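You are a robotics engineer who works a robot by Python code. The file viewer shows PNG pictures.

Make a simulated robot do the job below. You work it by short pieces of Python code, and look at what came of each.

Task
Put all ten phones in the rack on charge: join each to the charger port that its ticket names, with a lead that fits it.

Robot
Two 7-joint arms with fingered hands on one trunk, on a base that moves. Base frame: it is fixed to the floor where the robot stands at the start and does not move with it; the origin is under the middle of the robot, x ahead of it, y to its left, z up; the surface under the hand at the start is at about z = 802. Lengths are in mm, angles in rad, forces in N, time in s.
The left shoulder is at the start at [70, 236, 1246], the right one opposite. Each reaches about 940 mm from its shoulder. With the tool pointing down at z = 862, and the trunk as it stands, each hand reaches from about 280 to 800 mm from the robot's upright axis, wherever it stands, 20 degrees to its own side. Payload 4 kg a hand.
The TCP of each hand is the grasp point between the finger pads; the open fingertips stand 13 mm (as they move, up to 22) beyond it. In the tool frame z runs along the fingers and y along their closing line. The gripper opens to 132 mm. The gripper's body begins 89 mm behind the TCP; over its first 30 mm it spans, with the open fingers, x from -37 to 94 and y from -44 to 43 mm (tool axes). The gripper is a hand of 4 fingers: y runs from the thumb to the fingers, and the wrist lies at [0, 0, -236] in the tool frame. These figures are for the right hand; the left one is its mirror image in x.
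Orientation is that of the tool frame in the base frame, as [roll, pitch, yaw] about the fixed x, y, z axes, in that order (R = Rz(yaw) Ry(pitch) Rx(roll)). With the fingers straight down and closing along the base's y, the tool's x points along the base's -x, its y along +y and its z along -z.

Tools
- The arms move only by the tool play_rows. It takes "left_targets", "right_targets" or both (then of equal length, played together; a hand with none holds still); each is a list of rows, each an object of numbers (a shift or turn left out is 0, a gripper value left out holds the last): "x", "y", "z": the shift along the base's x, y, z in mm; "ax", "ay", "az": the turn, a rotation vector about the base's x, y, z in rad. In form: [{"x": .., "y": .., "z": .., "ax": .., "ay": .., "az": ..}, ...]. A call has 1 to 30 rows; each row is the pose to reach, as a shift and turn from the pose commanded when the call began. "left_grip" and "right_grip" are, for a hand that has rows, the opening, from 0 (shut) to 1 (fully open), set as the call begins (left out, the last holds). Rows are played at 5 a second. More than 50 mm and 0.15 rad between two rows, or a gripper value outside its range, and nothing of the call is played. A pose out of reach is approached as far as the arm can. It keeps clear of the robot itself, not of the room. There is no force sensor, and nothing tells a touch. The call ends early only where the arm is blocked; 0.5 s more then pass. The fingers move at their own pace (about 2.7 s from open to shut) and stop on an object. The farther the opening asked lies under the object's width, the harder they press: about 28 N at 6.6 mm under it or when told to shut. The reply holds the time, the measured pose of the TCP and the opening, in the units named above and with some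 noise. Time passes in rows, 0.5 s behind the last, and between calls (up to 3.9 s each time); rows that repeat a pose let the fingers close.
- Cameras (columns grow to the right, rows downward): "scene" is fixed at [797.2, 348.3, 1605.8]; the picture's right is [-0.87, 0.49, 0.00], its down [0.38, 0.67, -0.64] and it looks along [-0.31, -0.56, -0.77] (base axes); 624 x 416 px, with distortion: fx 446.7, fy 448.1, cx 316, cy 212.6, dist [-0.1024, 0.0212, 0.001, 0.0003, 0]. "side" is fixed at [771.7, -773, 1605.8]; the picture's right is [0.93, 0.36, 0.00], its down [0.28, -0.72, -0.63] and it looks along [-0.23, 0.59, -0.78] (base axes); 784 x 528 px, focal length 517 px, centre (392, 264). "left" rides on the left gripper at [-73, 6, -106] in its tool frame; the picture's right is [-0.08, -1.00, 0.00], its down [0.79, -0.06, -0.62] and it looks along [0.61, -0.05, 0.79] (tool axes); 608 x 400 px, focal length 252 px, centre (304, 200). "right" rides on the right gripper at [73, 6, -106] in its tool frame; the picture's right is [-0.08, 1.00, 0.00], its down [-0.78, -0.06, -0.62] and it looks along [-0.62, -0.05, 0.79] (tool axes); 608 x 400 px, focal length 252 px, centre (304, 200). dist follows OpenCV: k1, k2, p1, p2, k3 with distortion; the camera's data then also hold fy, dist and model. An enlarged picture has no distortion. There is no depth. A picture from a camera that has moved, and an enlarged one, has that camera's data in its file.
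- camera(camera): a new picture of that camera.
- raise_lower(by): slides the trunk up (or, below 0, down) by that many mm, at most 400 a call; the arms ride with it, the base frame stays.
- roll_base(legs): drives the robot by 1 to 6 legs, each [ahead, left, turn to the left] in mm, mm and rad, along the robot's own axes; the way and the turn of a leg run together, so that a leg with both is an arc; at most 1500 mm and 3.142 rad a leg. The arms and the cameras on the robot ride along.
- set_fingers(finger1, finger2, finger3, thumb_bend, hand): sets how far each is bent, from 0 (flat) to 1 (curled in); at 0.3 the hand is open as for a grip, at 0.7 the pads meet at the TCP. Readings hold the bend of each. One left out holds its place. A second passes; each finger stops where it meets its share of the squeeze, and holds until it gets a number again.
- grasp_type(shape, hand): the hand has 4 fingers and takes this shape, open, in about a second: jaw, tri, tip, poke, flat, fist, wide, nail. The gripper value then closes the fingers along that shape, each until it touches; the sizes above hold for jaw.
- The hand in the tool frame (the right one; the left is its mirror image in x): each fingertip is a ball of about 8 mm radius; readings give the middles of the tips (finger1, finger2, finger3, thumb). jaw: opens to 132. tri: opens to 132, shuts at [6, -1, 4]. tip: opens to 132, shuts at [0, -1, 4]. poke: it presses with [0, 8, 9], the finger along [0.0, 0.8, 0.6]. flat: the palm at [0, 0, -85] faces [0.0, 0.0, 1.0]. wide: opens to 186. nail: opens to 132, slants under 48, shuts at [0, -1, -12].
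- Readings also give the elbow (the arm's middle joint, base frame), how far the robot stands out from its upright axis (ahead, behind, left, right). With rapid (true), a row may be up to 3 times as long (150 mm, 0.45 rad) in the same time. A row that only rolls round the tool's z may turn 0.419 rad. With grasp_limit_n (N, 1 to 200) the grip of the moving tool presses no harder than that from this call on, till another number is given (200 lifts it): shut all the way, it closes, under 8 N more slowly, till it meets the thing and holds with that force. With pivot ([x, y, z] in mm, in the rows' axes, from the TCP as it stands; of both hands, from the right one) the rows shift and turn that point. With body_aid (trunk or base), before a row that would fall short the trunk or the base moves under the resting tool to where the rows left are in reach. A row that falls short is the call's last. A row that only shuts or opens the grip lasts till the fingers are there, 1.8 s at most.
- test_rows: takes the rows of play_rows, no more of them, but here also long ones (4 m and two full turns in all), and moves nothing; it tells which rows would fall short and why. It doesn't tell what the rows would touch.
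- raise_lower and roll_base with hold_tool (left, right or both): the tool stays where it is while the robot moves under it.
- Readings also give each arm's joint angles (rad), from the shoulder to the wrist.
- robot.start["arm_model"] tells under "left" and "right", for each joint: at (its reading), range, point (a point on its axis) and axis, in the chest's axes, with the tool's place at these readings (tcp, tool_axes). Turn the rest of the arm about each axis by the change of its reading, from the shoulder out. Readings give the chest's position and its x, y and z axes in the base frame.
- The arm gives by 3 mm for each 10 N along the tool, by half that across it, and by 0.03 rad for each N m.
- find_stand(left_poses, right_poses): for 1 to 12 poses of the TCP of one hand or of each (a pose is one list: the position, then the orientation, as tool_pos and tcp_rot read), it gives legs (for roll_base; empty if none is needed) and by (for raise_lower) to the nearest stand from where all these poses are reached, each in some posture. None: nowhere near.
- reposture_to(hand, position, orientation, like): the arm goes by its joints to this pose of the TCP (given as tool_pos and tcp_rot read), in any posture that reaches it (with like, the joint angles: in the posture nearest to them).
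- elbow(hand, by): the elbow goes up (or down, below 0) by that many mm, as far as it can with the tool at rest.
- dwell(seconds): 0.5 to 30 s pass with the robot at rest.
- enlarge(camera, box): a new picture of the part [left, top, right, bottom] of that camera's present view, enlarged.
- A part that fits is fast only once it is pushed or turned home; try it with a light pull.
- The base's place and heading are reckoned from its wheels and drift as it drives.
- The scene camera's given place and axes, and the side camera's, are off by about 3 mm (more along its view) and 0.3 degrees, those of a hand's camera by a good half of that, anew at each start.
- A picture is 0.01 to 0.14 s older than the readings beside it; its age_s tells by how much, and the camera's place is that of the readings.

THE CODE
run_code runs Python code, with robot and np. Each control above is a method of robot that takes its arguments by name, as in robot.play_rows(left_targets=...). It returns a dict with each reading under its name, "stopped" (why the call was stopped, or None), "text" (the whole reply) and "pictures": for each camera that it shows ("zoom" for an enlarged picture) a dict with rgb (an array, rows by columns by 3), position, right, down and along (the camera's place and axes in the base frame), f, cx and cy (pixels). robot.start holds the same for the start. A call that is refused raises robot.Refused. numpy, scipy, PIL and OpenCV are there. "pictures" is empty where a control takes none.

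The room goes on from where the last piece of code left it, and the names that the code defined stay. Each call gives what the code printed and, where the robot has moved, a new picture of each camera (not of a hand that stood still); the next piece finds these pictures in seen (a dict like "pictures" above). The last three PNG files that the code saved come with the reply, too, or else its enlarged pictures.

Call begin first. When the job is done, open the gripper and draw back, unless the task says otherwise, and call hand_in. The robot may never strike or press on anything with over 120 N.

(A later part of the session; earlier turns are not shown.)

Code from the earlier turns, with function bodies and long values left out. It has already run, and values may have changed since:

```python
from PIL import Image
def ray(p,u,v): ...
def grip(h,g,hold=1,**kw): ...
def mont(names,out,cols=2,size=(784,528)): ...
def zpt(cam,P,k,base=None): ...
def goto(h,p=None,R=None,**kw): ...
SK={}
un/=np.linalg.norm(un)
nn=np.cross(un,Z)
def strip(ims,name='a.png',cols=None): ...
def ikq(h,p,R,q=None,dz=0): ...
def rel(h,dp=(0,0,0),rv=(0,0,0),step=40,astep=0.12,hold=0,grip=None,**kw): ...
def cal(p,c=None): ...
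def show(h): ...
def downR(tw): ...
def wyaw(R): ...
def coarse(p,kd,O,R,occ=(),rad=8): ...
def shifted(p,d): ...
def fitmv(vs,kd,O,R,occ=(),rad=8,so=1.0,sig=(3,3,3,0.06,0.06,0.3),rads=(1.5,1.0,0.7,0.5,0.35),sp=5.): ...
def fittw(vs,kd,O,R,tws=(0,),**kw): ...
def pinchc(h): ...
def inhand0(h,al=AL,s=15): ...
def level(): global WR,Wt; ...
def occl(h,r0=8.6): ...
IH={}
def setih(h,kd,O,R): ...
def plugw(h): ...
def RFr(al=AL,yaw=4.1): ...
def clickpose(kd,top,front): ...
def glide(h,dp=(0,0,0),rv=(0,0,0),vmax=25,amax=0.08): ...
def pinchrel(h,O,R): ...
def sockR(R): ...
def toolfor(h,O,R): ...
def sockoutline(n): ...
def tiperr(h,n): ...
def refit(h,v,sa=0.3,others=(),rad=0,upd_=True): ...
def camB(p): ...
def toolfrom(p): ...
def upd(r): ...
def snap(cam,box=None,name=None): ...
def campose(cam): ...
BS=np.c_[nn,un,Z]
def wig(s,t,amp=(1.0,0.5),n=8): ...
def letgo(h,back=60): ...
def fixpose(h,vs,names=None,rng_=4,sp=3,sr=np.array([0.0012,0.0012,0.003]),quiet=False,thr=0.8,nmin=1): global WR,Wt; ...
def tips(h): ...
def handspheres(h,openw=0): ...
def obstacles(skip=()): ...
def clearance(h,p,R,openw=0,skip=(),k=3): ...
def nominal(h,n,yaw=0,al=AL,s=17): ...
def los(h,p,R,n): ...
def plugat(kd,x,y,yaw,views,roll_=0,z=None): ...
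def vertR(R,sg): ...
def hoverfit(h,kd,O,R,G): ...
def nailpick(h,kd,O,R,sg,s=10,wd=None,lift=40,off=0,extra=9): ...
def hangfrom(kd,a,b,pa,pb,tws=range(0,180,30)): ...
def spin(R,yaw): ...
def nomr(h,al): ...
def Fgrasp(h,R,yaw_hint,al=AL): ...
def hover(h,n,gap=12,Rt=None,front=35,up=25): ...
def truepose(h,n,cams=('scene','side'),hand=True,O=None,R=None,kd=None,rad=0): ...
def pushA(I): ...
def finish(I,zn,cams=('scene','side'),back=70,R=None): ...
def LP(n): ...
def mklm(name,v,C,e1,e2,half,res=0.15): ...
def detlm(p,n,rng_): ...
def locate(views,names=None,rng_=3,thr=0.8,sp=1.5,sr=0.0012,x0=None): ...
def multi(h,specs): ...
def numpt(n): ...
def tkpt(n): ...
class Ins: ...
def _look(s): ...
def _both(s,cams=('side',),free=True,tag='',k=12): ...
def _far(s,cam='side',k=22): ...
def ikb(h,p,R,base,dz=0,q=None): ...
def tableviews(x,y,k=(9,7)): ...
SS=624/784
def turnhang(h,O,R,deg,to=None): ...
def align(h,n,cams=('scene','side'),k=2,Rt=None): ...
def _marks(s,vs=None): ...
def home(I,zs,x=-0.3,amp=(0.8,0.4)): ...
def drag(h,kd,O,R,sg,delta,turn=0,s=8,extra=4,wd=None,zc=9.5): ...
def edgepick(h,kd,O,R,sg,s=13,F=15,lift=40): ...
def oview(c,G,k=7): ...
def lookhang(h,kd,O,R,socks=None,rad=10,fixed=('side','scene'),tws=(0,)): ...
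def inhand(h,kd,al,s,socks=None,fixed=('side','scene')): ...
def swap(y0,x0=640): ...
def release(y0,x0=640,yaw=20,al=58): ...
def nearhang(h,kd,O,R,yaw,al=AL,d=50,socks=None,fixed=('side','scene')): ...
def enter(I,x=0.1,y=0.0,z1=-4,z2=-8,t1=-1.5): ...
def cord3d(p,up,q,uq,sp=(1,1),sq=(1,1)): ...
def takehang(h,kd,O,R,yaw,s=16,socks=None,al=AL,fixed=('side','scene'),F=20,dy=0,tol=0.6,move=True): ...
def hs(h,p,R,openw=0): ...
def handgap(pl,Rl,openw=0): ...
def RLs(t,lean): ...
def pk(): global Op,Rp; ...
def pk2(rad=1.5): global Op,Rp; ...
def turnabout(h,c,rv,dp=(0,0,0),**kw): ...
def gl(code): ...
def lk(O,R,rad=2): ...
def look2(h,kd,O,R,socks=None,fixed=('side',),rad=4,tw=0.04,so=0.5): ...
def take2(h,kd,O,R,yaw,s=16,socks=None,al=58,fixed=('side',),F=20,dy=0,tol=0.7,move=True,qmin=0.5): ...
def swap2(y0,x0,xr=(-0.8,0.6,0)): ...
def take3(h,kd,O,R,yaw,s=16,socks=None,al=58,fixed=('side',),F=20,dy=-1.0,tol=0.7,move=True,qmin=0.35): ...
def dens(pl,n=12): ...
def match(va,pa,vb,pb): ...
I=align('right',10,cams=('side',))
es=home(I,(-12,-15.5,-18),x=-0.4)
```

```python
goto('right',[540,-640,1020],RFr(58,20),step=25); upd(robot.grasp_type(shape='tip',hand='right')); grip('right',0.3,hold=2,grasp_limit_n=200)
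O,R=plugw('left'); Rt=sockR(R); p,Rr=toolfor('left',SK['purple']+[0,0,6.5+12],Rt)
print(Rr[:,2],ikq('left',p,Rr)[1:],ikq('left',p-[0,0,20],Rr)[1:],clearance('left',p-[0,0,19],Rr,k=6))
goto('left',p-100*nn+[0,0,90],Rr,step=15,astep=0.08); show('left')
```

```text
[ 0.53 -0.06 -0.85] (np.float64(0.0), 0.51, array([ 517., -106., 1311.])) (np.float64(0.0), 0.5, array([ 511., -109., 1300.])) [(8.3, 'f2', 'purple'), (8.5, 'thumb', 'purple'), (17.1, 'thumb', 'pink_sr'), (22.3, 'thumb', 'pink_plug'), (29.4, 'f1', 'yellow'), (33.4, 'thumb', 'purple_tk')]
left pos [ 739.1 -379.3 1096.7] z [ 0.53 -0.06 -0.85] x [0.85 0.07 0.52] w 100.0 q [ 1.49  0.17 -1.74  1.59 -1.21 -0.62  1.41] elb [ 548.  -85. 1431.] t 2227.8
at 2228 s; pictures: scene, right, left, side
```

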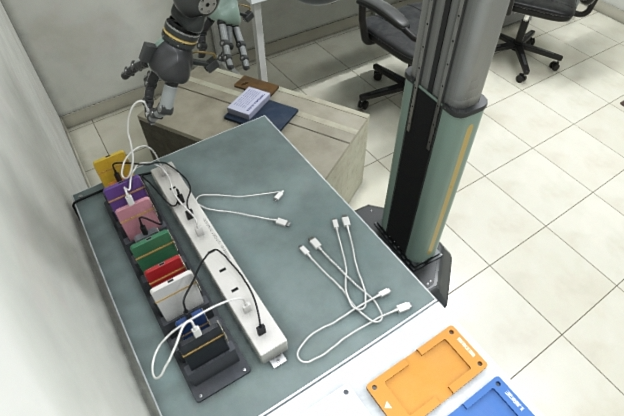

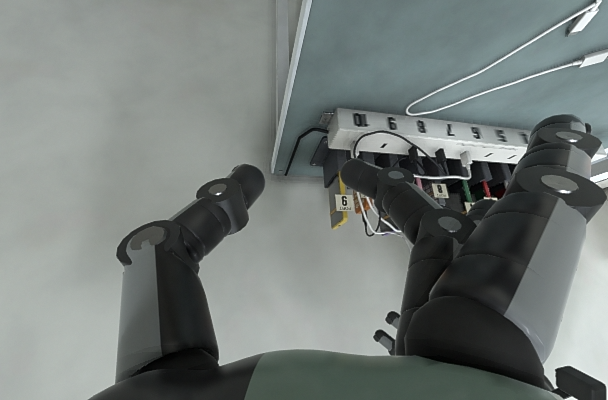

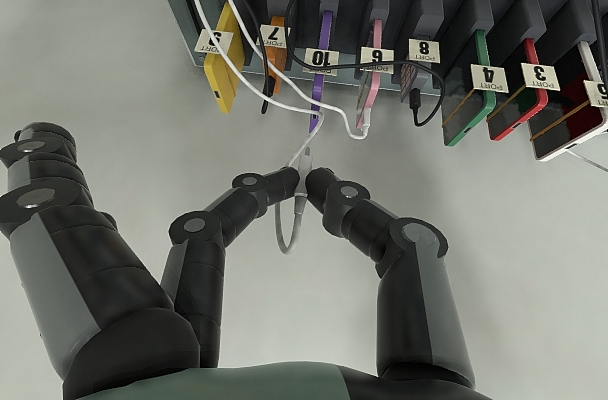

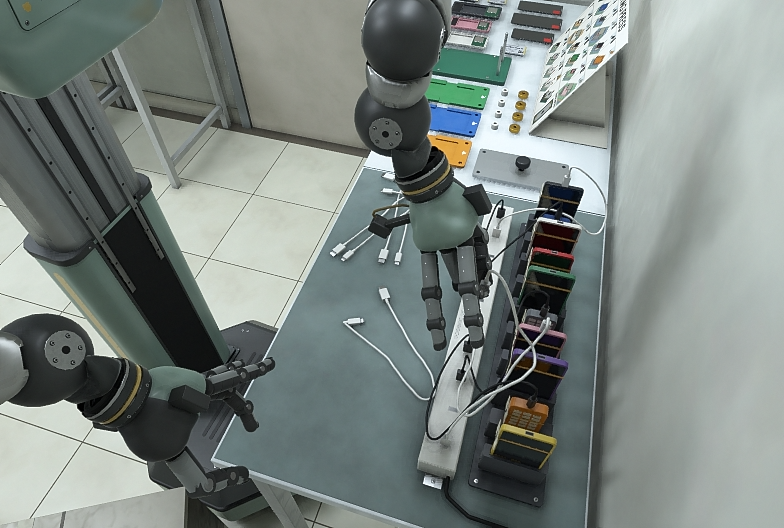

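```python
goto('left',p-95*nn-45*un+[0,0,95],Rr,step=12); goto('left',p-15*nn-40*un+[0,0,65],Rr,step=10,hold=2); show('left')
P=SK['purple']+[0,-30,20]
mont([zpt('side',P,3.2),zpt('scene',P,3.5),snap('left'),zpt('right',P,3)],'a.png')
```

```text
left pos [ 826.  -411.5 1070.2] z [ 0.53 -0.06 -0.84] x [0.85 0.08 0.53] w 100.0 q [ 1.46  0.   -1.8   1.13 -1.   -0.48  1.12] elb [ 547. -145. 1419.] t 2231.9
at 2232 s; pictures: scene, right, left, side, a.png
```

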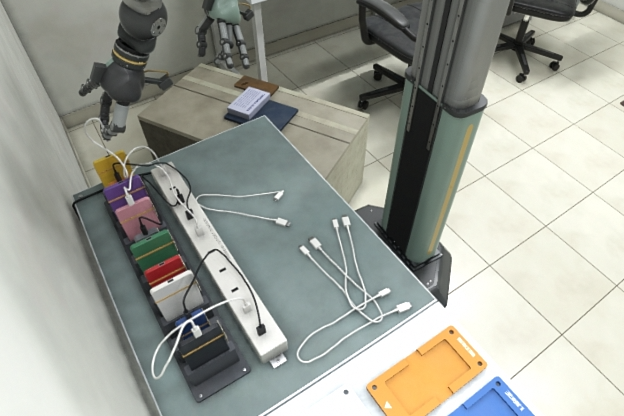

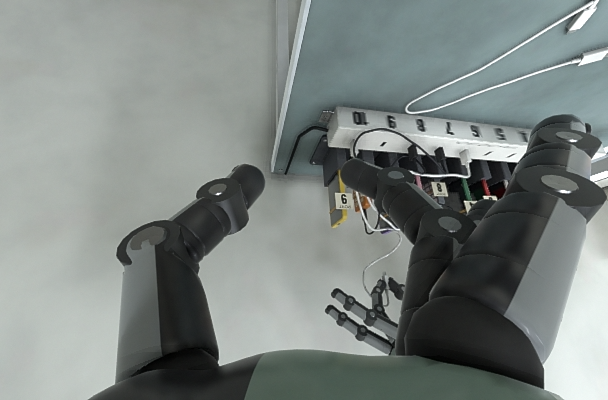

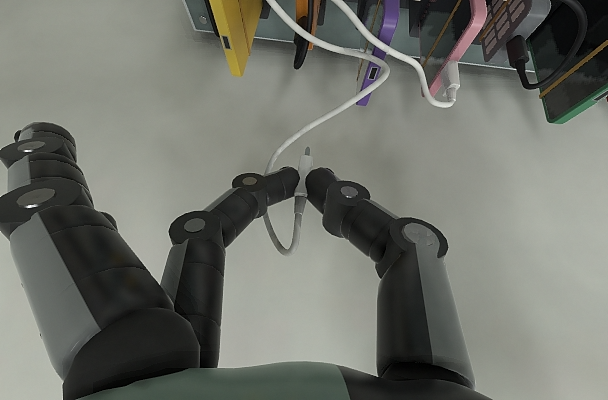

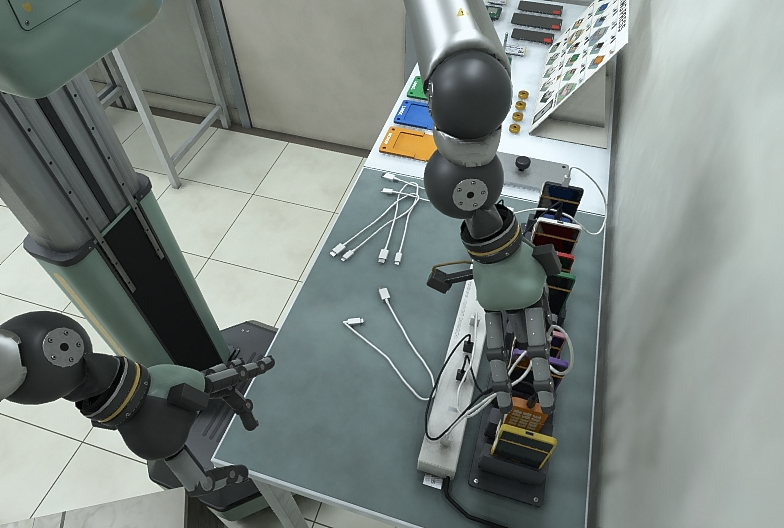

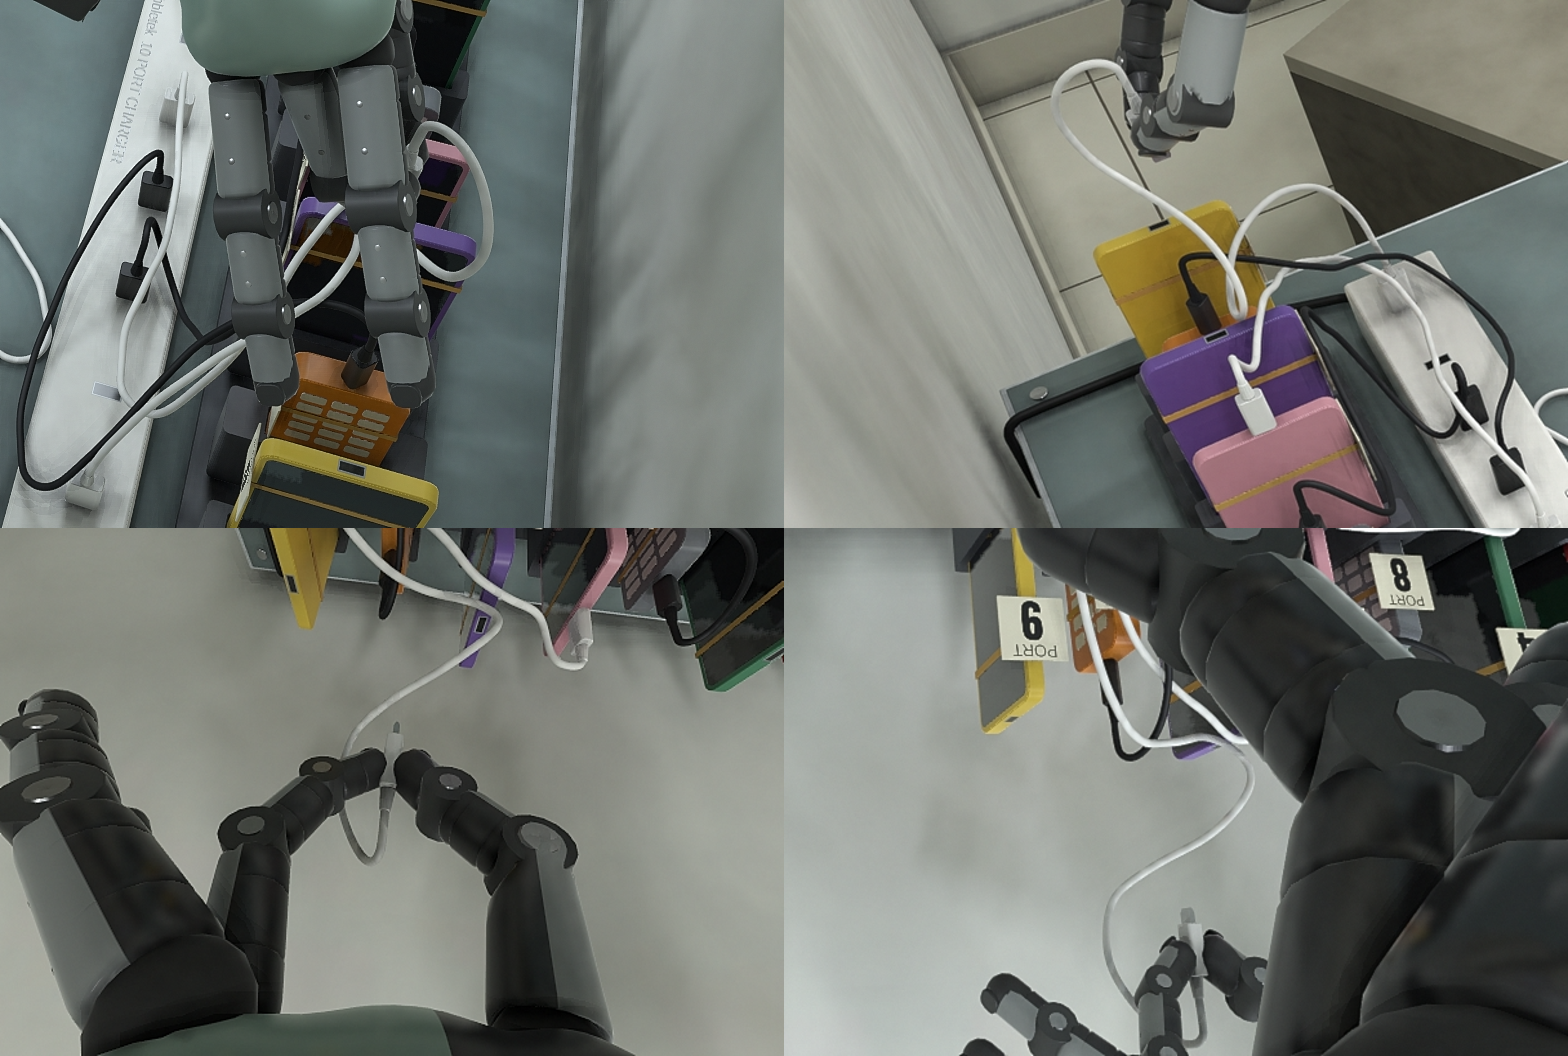

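```python
def four(): return [zpt('scene',P,3.5),snap('left')]
goto('left',p+25*nn-110*un+[0,0,85],Rr,step=12,hold=2); show('left'); ims=four()
goto('left',p+20*nn-95*un+[0,0,15],Rr,step=10,hold=2); ims+=four(); mont(ims,'a.png')
```

```text
left pos [ 871.9 -480.7 1091.8] z [ 0.52 -0.06 -0.85] x [0.85 0.08 0.52] w 100.0 q [ 1.44 -0.36 -1.79  0.48 -0.97 -0.28  0.88] elb [ 514. -265. 1411.] t 2235.3
at 2238 s; pictures: scene, left, side, a.png
```

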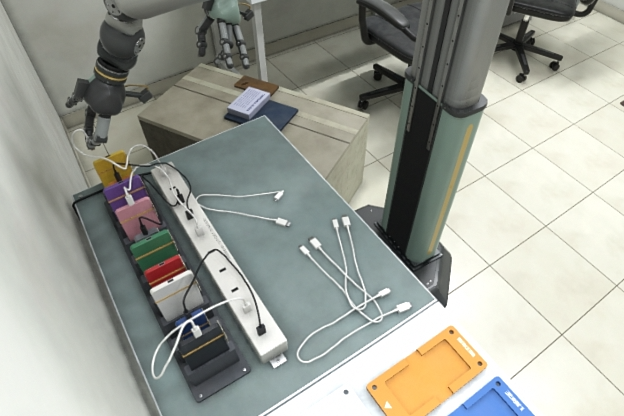

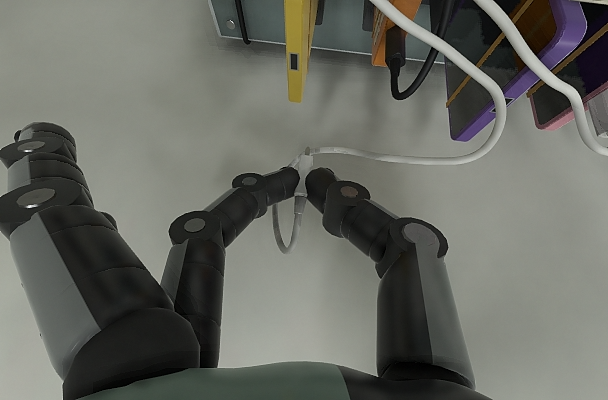

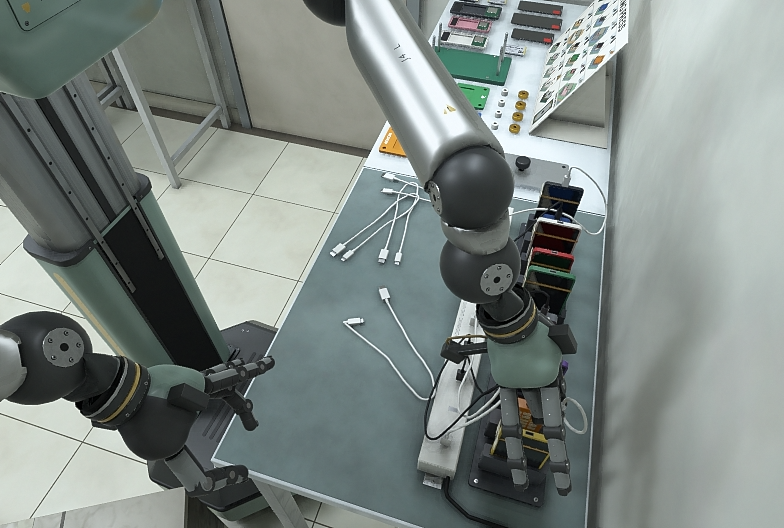

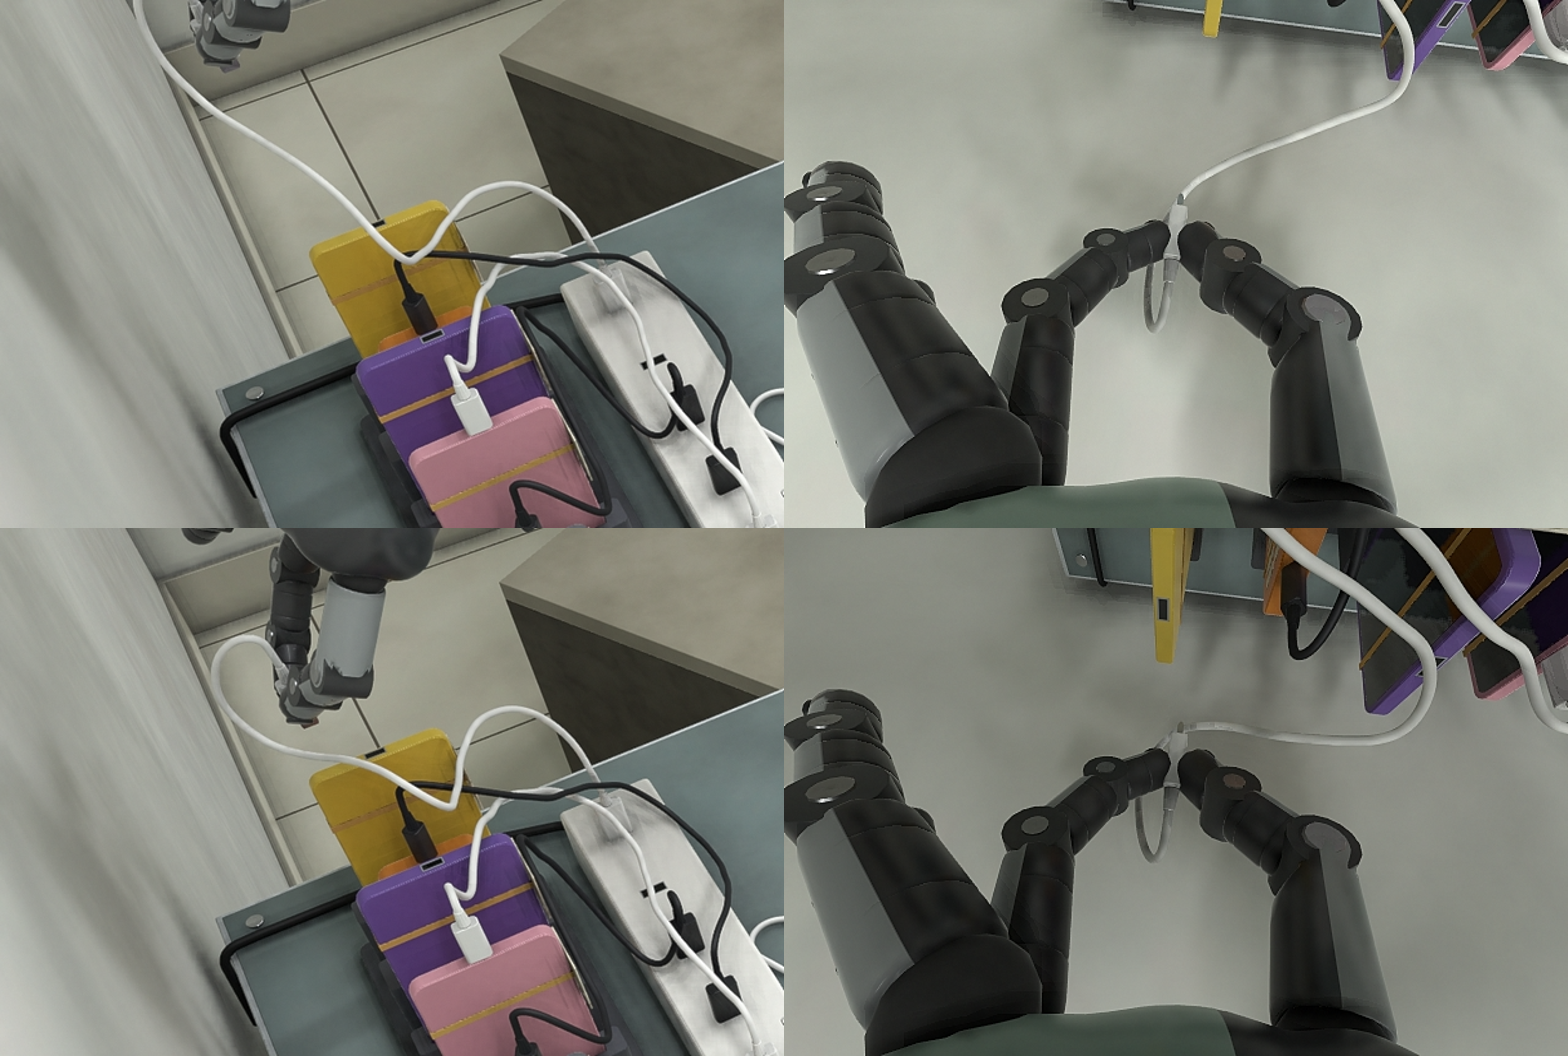

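```python
sc=cal(zpt('scene',P,3.5)); l_=cal(snap('left')); r_=cal(zpt('right',P,3))
def match(va,pa,vb,pb,ref):
    out=[]; rb=[ray(vb,*p) for p in dens(pb)]
    for p_ in pa:
        o,d=ray(va,*p_); best=None
        for o2,d2 in rb:
            n_=np.cross(d,d2); e=abs((o2-o)@n_)/np.linalg.norm(n_)
            if best is None or e<best[0]: t_=np.cross(o2-o,d2)@n_/(n_@n_); best=(e,o+d*t_)
        out.append(best[1]); print((BS.T@(best[1]-ref)).round(0),round(best[0],1),end=' | ')
    print(); return np.array(out)
S_=lambda pl:[(x*SS,(y-528)*SS) for x,y in pl]
match(l_,[(385,5),(420,35),(460,60),(490,88),(501,115)],sc,S_([(510,708),(480,718),(463,745),(459,780),(455,805)]),SK['purple'])
match(l_,[(497,138),(470,160),(420,161),(370,155),(320,150)],sc,S_([(455,805),(440,802),(400,780),(350,762),(300,752),(250,730),(218,700)]),SK['purple'])
print(BS.T@(plugw('left')[0]-SK['purple']),BS.T@(SK['orange']-SK['purple']))
Image.fromarray(r_['rgb']).resize((912,600)).save('a.png')
```

```text
[-29. -69. -20.] 0.0 | [-35. -58.   4.] 0.0 | [-24. -35.   0.] 0.0 | [-34. -33.  25.] 0.0 | [-33. -30.  36.] 3.7 | 
[-10. -13.  27.] 0.8 | [ -3. -21.  35.] 0.7 | [  7. -39.  32.] 0.7 | [ 18. -61.  26.] 0.2 | [ 32. -88.  18.] 0.5 | 
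[ 19.57 -95.51  32.28] [ -0.03 -54.09 -42.12]
at 2238 s; pictures: a.png
```

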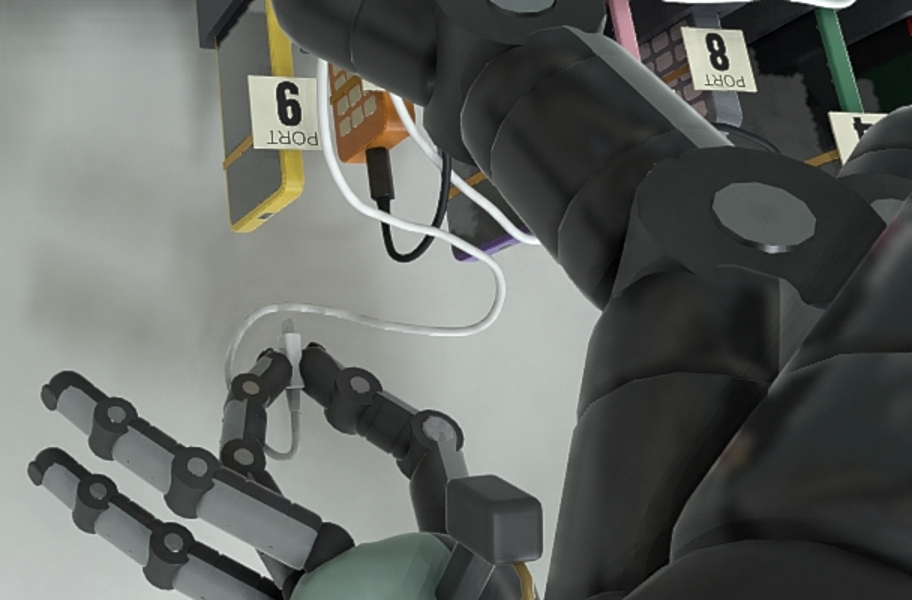

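```python
goto('left',p+30*nn-85*un+[0,0,55],Rr,step=10); goto('left',p+30*nn+0*un+[0,0,50],Rr,step=10,hold=2); ims=four()
goto('left',p+25*nn+[0,0,20],Rr,step=8,hold=2); ims+=four(); mont(ims,'a.png')
```

```text
at 2244 s; pictures: scene, left, side, a.png
```

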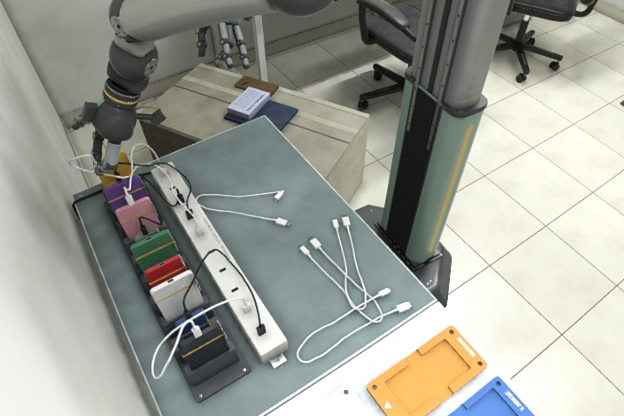

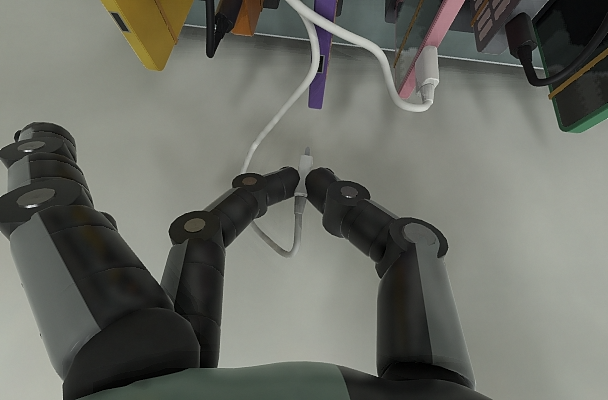

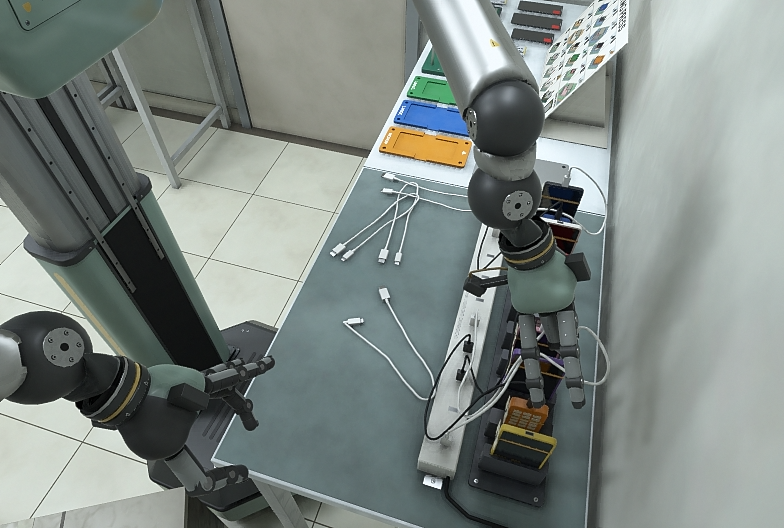

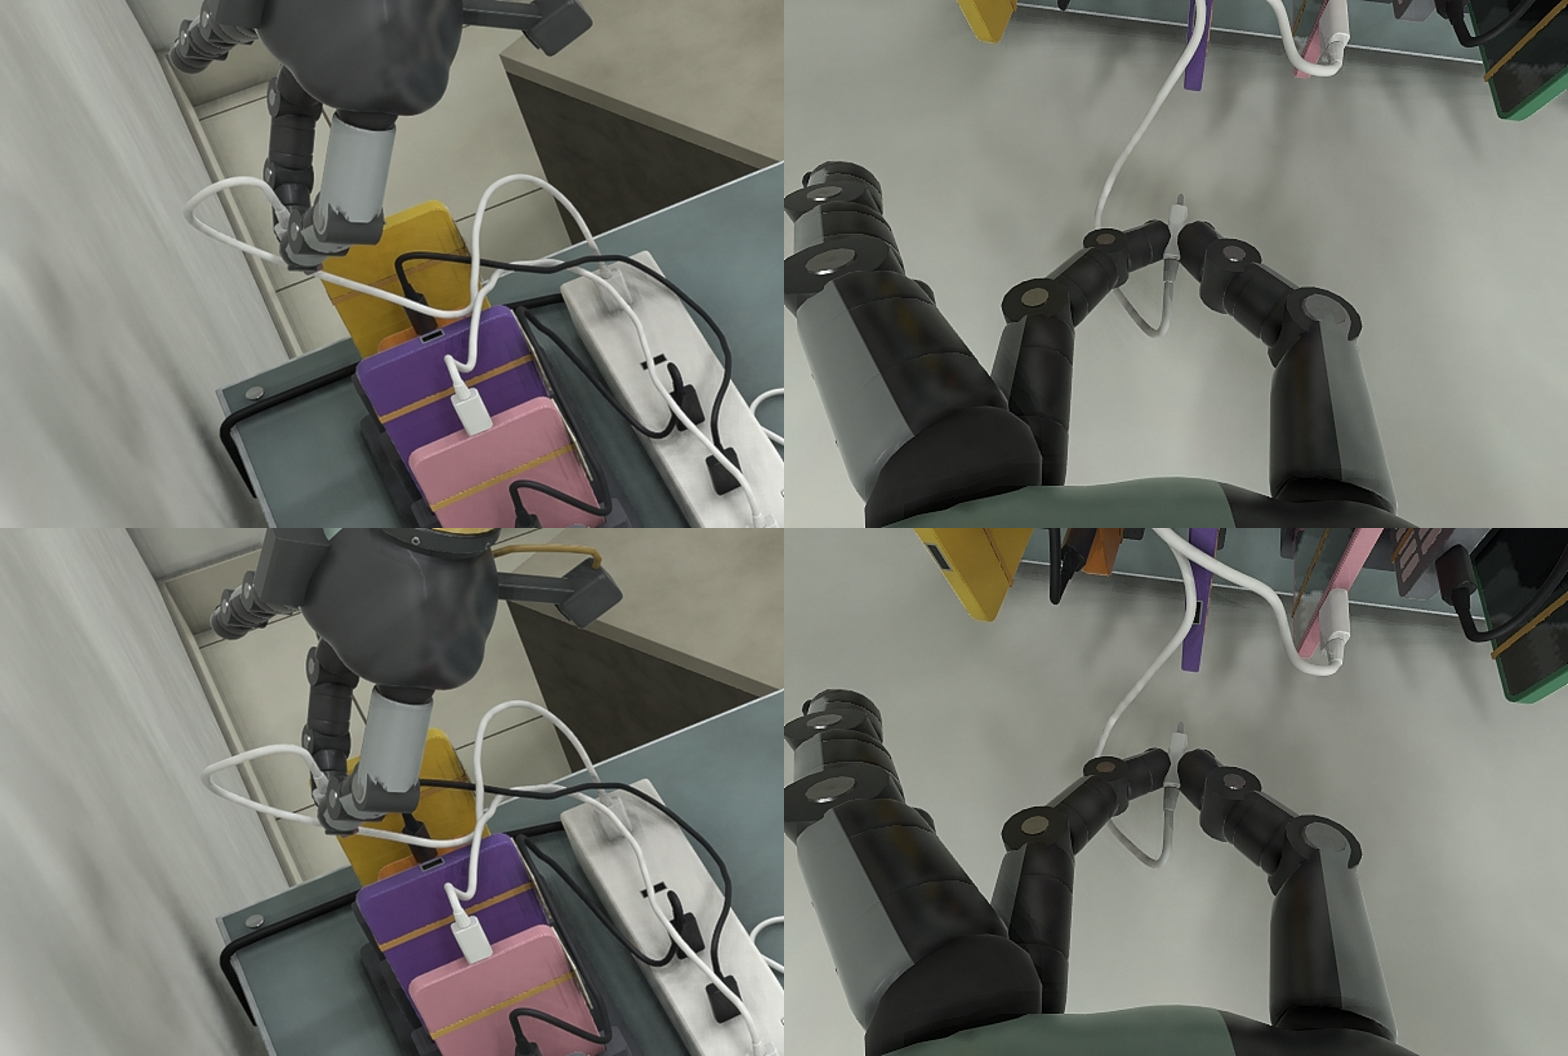

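```python
goto('left',p+3*nn+9*un+[0,0,8],Rr,step=6,hold=2); ims=[zpt('scene',SK['purple']+[0,0,10],8),zpt('left',SK['purple']+[0,0,10],2.2)]
goto('left',p+9*un+[0,0,-7],Rr,step=4,hold=2); ims+=[zpt('scene',SK['purple']+[0,0,10],8),zpt('left',SK['purple']+[0,0,10],2.2)]; mont(ims,'a.png')
```

```text
at 2246 s; pictures: scene, left, side, a.png
```

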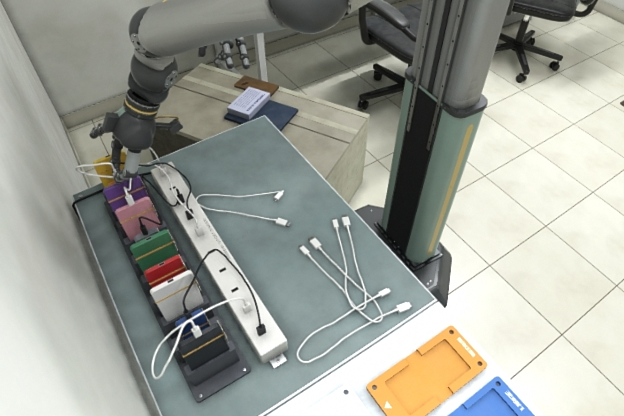

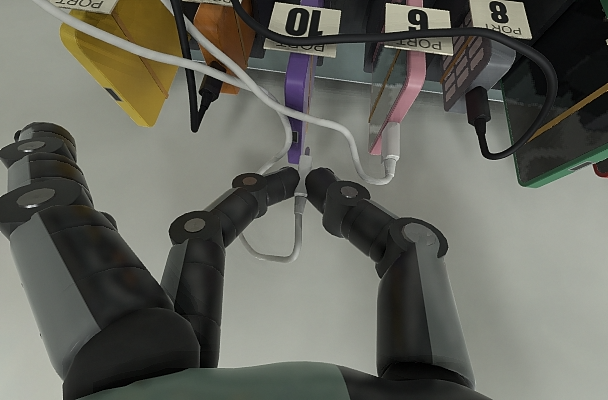

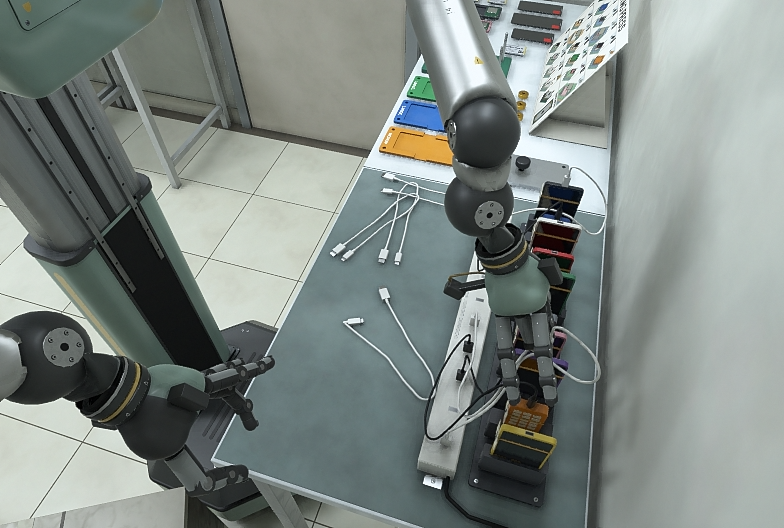

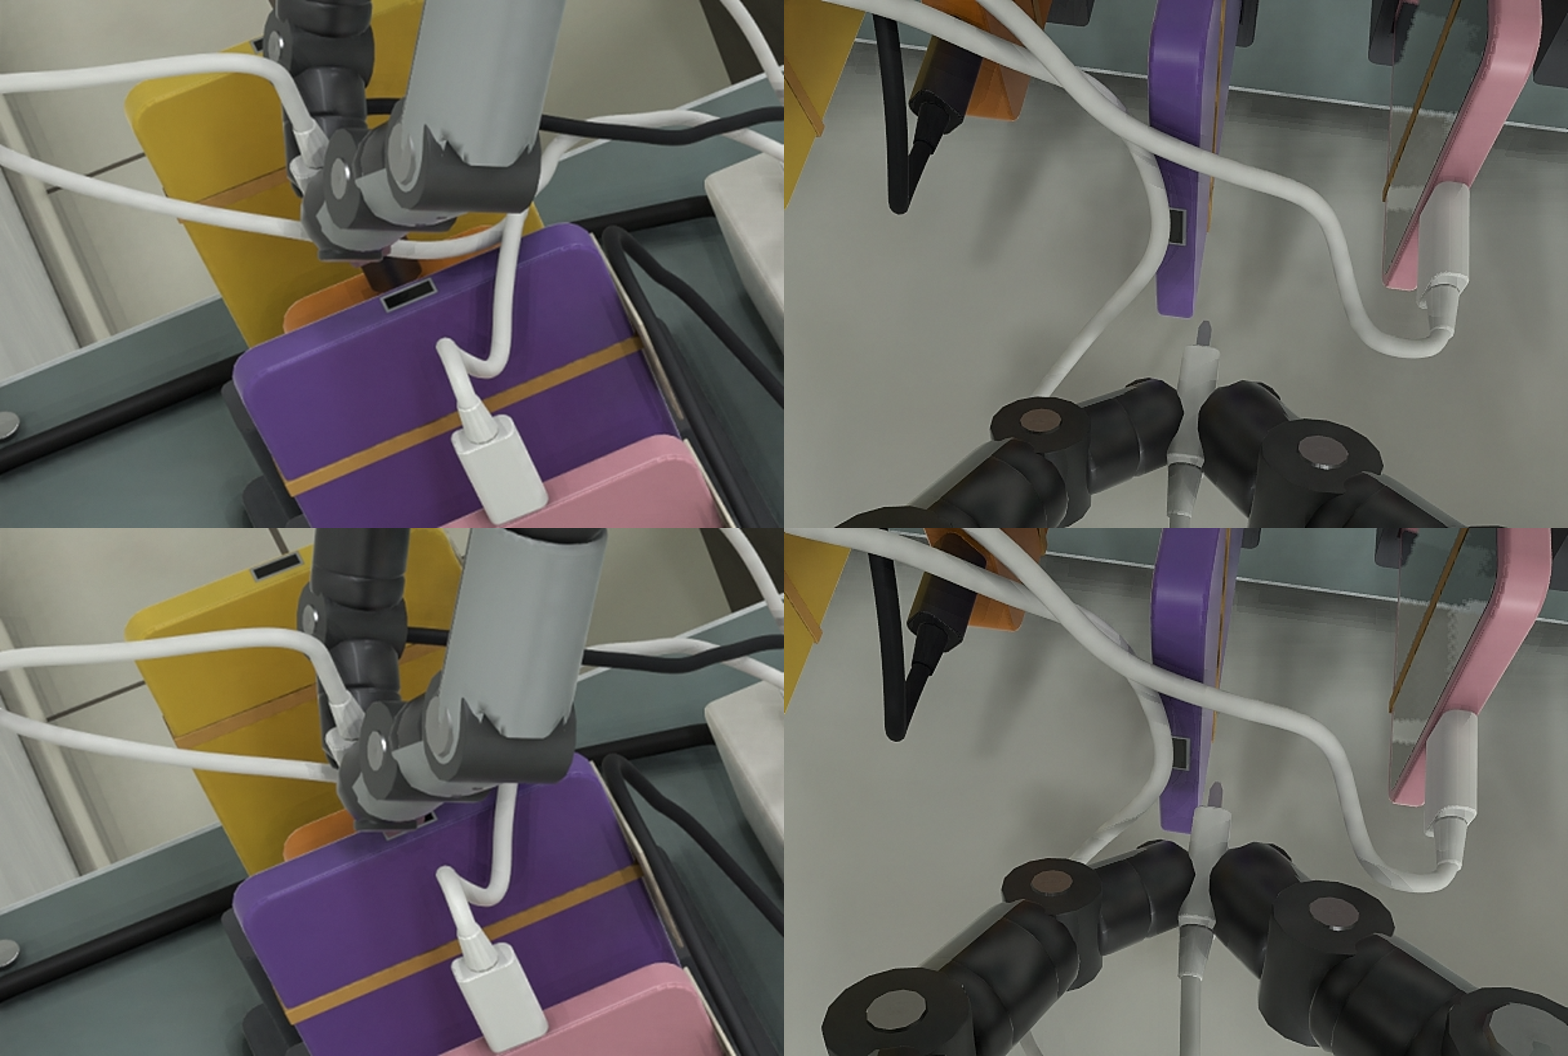

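```python
w=multi('left',[(SK['purple']+[0,0,14],3.2),(SK['yellow'],4),(SK['green'],4)]); fixpose('left',w[:2],names=['yellow','purple'],rng_=4); print(tiperr('left','purple'))
e=tiperr('left','purple'); rel('left',BS@(np.array([-3,6,2.5])-e),step=3,hold=1); rel('left',-22*un,step=3,hold=2); ims=[zpt('left',SK['purple']+[0,0,10],2.2)]
rel('left',[0,0,-5],step=2,hold=2) if False else None
rel('left',16*un+3*nn+[0,0,4],step=3,hold=2); ims+=[zpt('left',SK['purple']+[0,0,10],2.2)]; print(tiperr('left','purple')); mont(ims,'a.png')
```

```text
fixpose [0.66 0.54 0.26] [ 0.  -0.   0.1] 0.0 ['yellow'] 
[0.14 9.18 6.14]
[-0.64  0.93  6.37]
at 2251 s; pictures: scene, left, side, a.png
```

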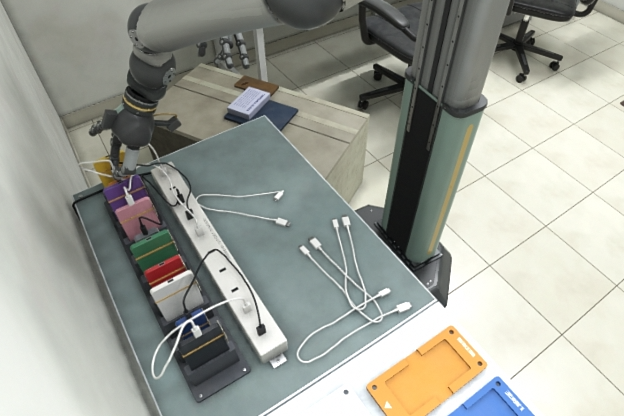

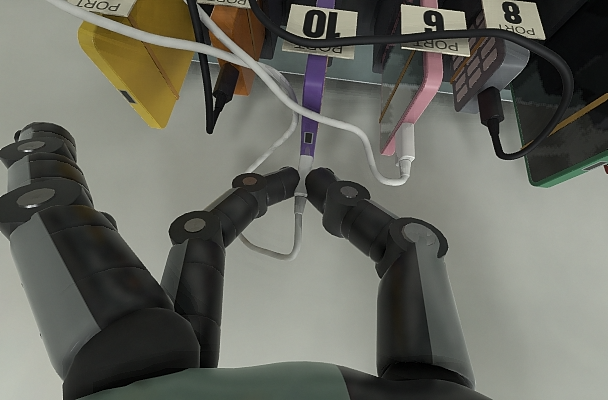

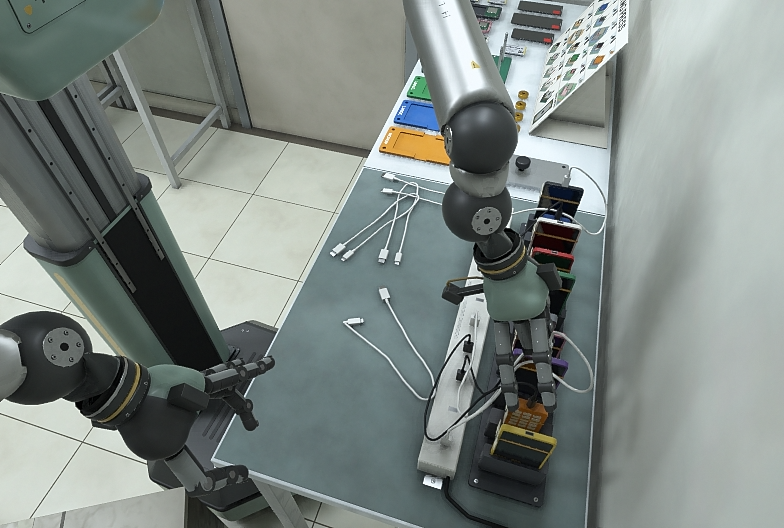

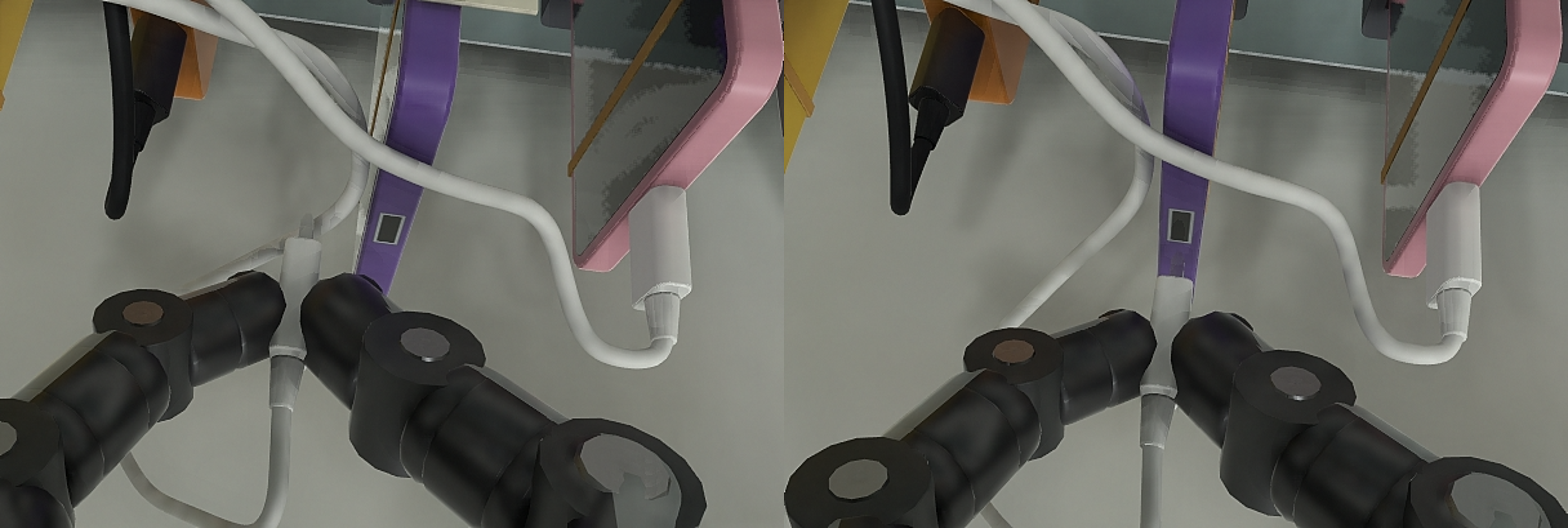

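```python
rel('left',[0,0,4],hold=2); print(IH['left'][1]); I=align('left','purple',cams=('scene',)); print(IH['left'][1]); strip(I.first+I.ims[-2:])
```

```text
[-7.67 -0.28 16.46]
fixpose [-0.19  0.44 -0.25] [0.  0.  0.1] 0.08 ['purple', 'purple'] 
marks ['t']
tip [ 0.77  1.58 10.57] front [ 0.79  1.56 17.07] tilt [-0.2  0.2  0. ] [(62, 0.87), (37, 0.76)]
start tip [ 0.85  1.56 10.75] cmd [ 0.85  1.56 10.75] tilt [-0.4  0.1 -0.1] slip [-0.2  0.1  0. ] [ 0.2 -0.1 -0.2] [(56, 0.86)]
hover tip [ 0.09 -0.16  4.18] cmd [ 0.05 -0.08  3.89] tilt [-0.5  0.4  0.7] slip [ 0.1 -0.  -0.1] [-0.8  0.3 -0.1] [(62, 0.89)]
hover tip [ 0.3  -0.04  3.31] cmd [ 0.1  -0.01  3.24] tilt [-0.6  0.4  1. ] slip [-0.  0.  0.] [-0.3 -0.  -0. ] [(62, 0.87)]
[-6.72 -0.27 15.89]
at 2253 s; pictures: scene, left, side, a.png
```

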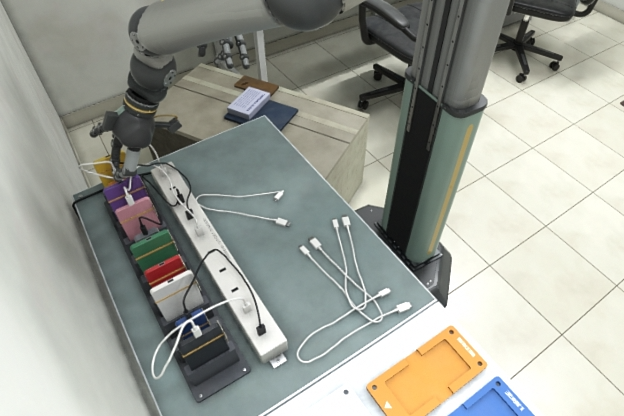

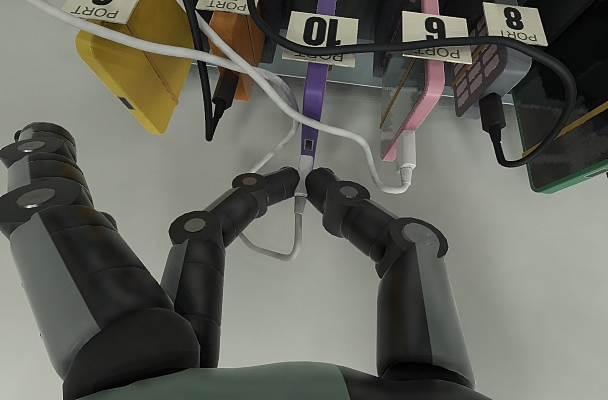

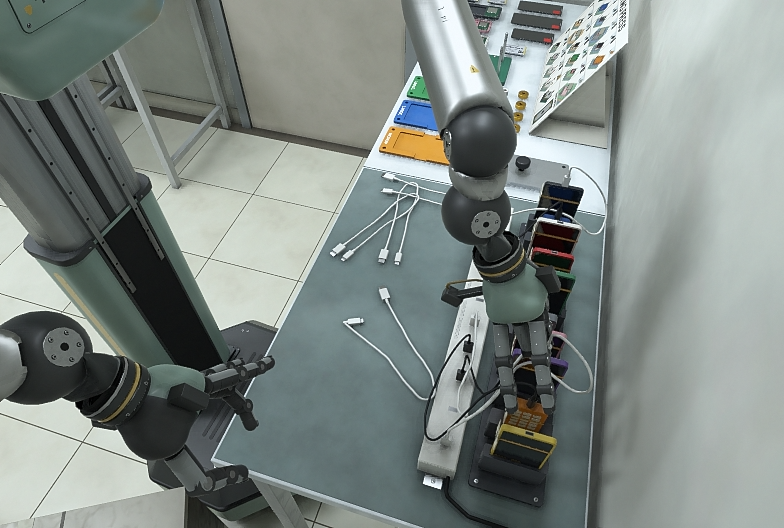

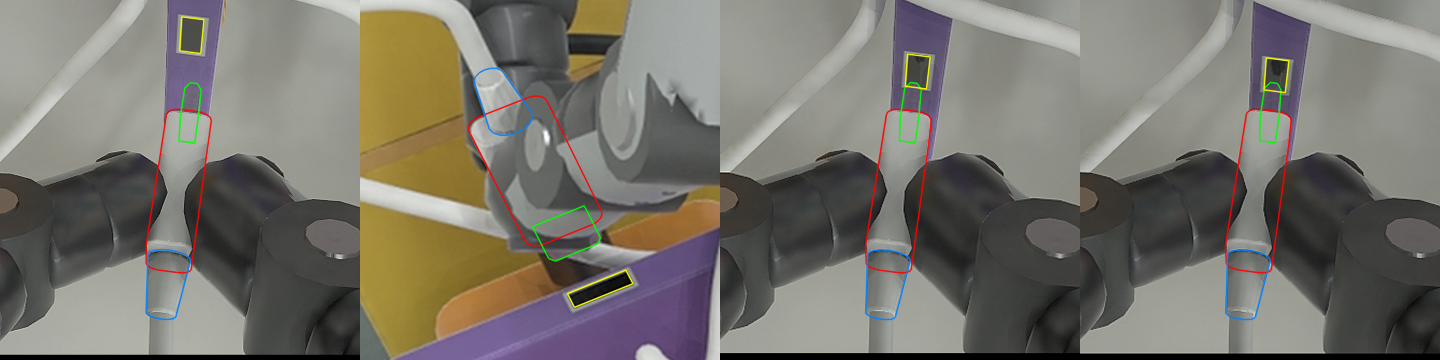

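```python
I.ims=[]; I.to([-0.2,0,0.8]); I.meas(tag='low'); I.close(8); I.wig([-0.3,0,-3],amp=(0.6,0.3)); e=I.meas(False,'enter'); I.close(8); I.pics(4)
```

```text
fixpose [0. 0. 0.] [0. 0. 0.] 0 [] NOT APPLIED
low tip [-0.44 -0.63  0.4 ] cmd [-0.26 -0.16  0.7 ] tilt [-0.6  0.4  1.5] slip [-0.  0. -0.] [-0.5  0.  -0. ] [(62, 0.82)]
fixpose [0. 0. 0.] [0. 0. 0.] 0 [] NOT APPLIED
enter tip [-1.67 -0.74 -2.53] cmd [-0.3  0.  -3. ] tilt [-0.5  0.5  1.6] slip [ 0.7 -0.4  0.1] [-0.2  0.1  0.1] [(63, 0.84)]
at 2256 s; pictures: scene, left, side, a.png
```

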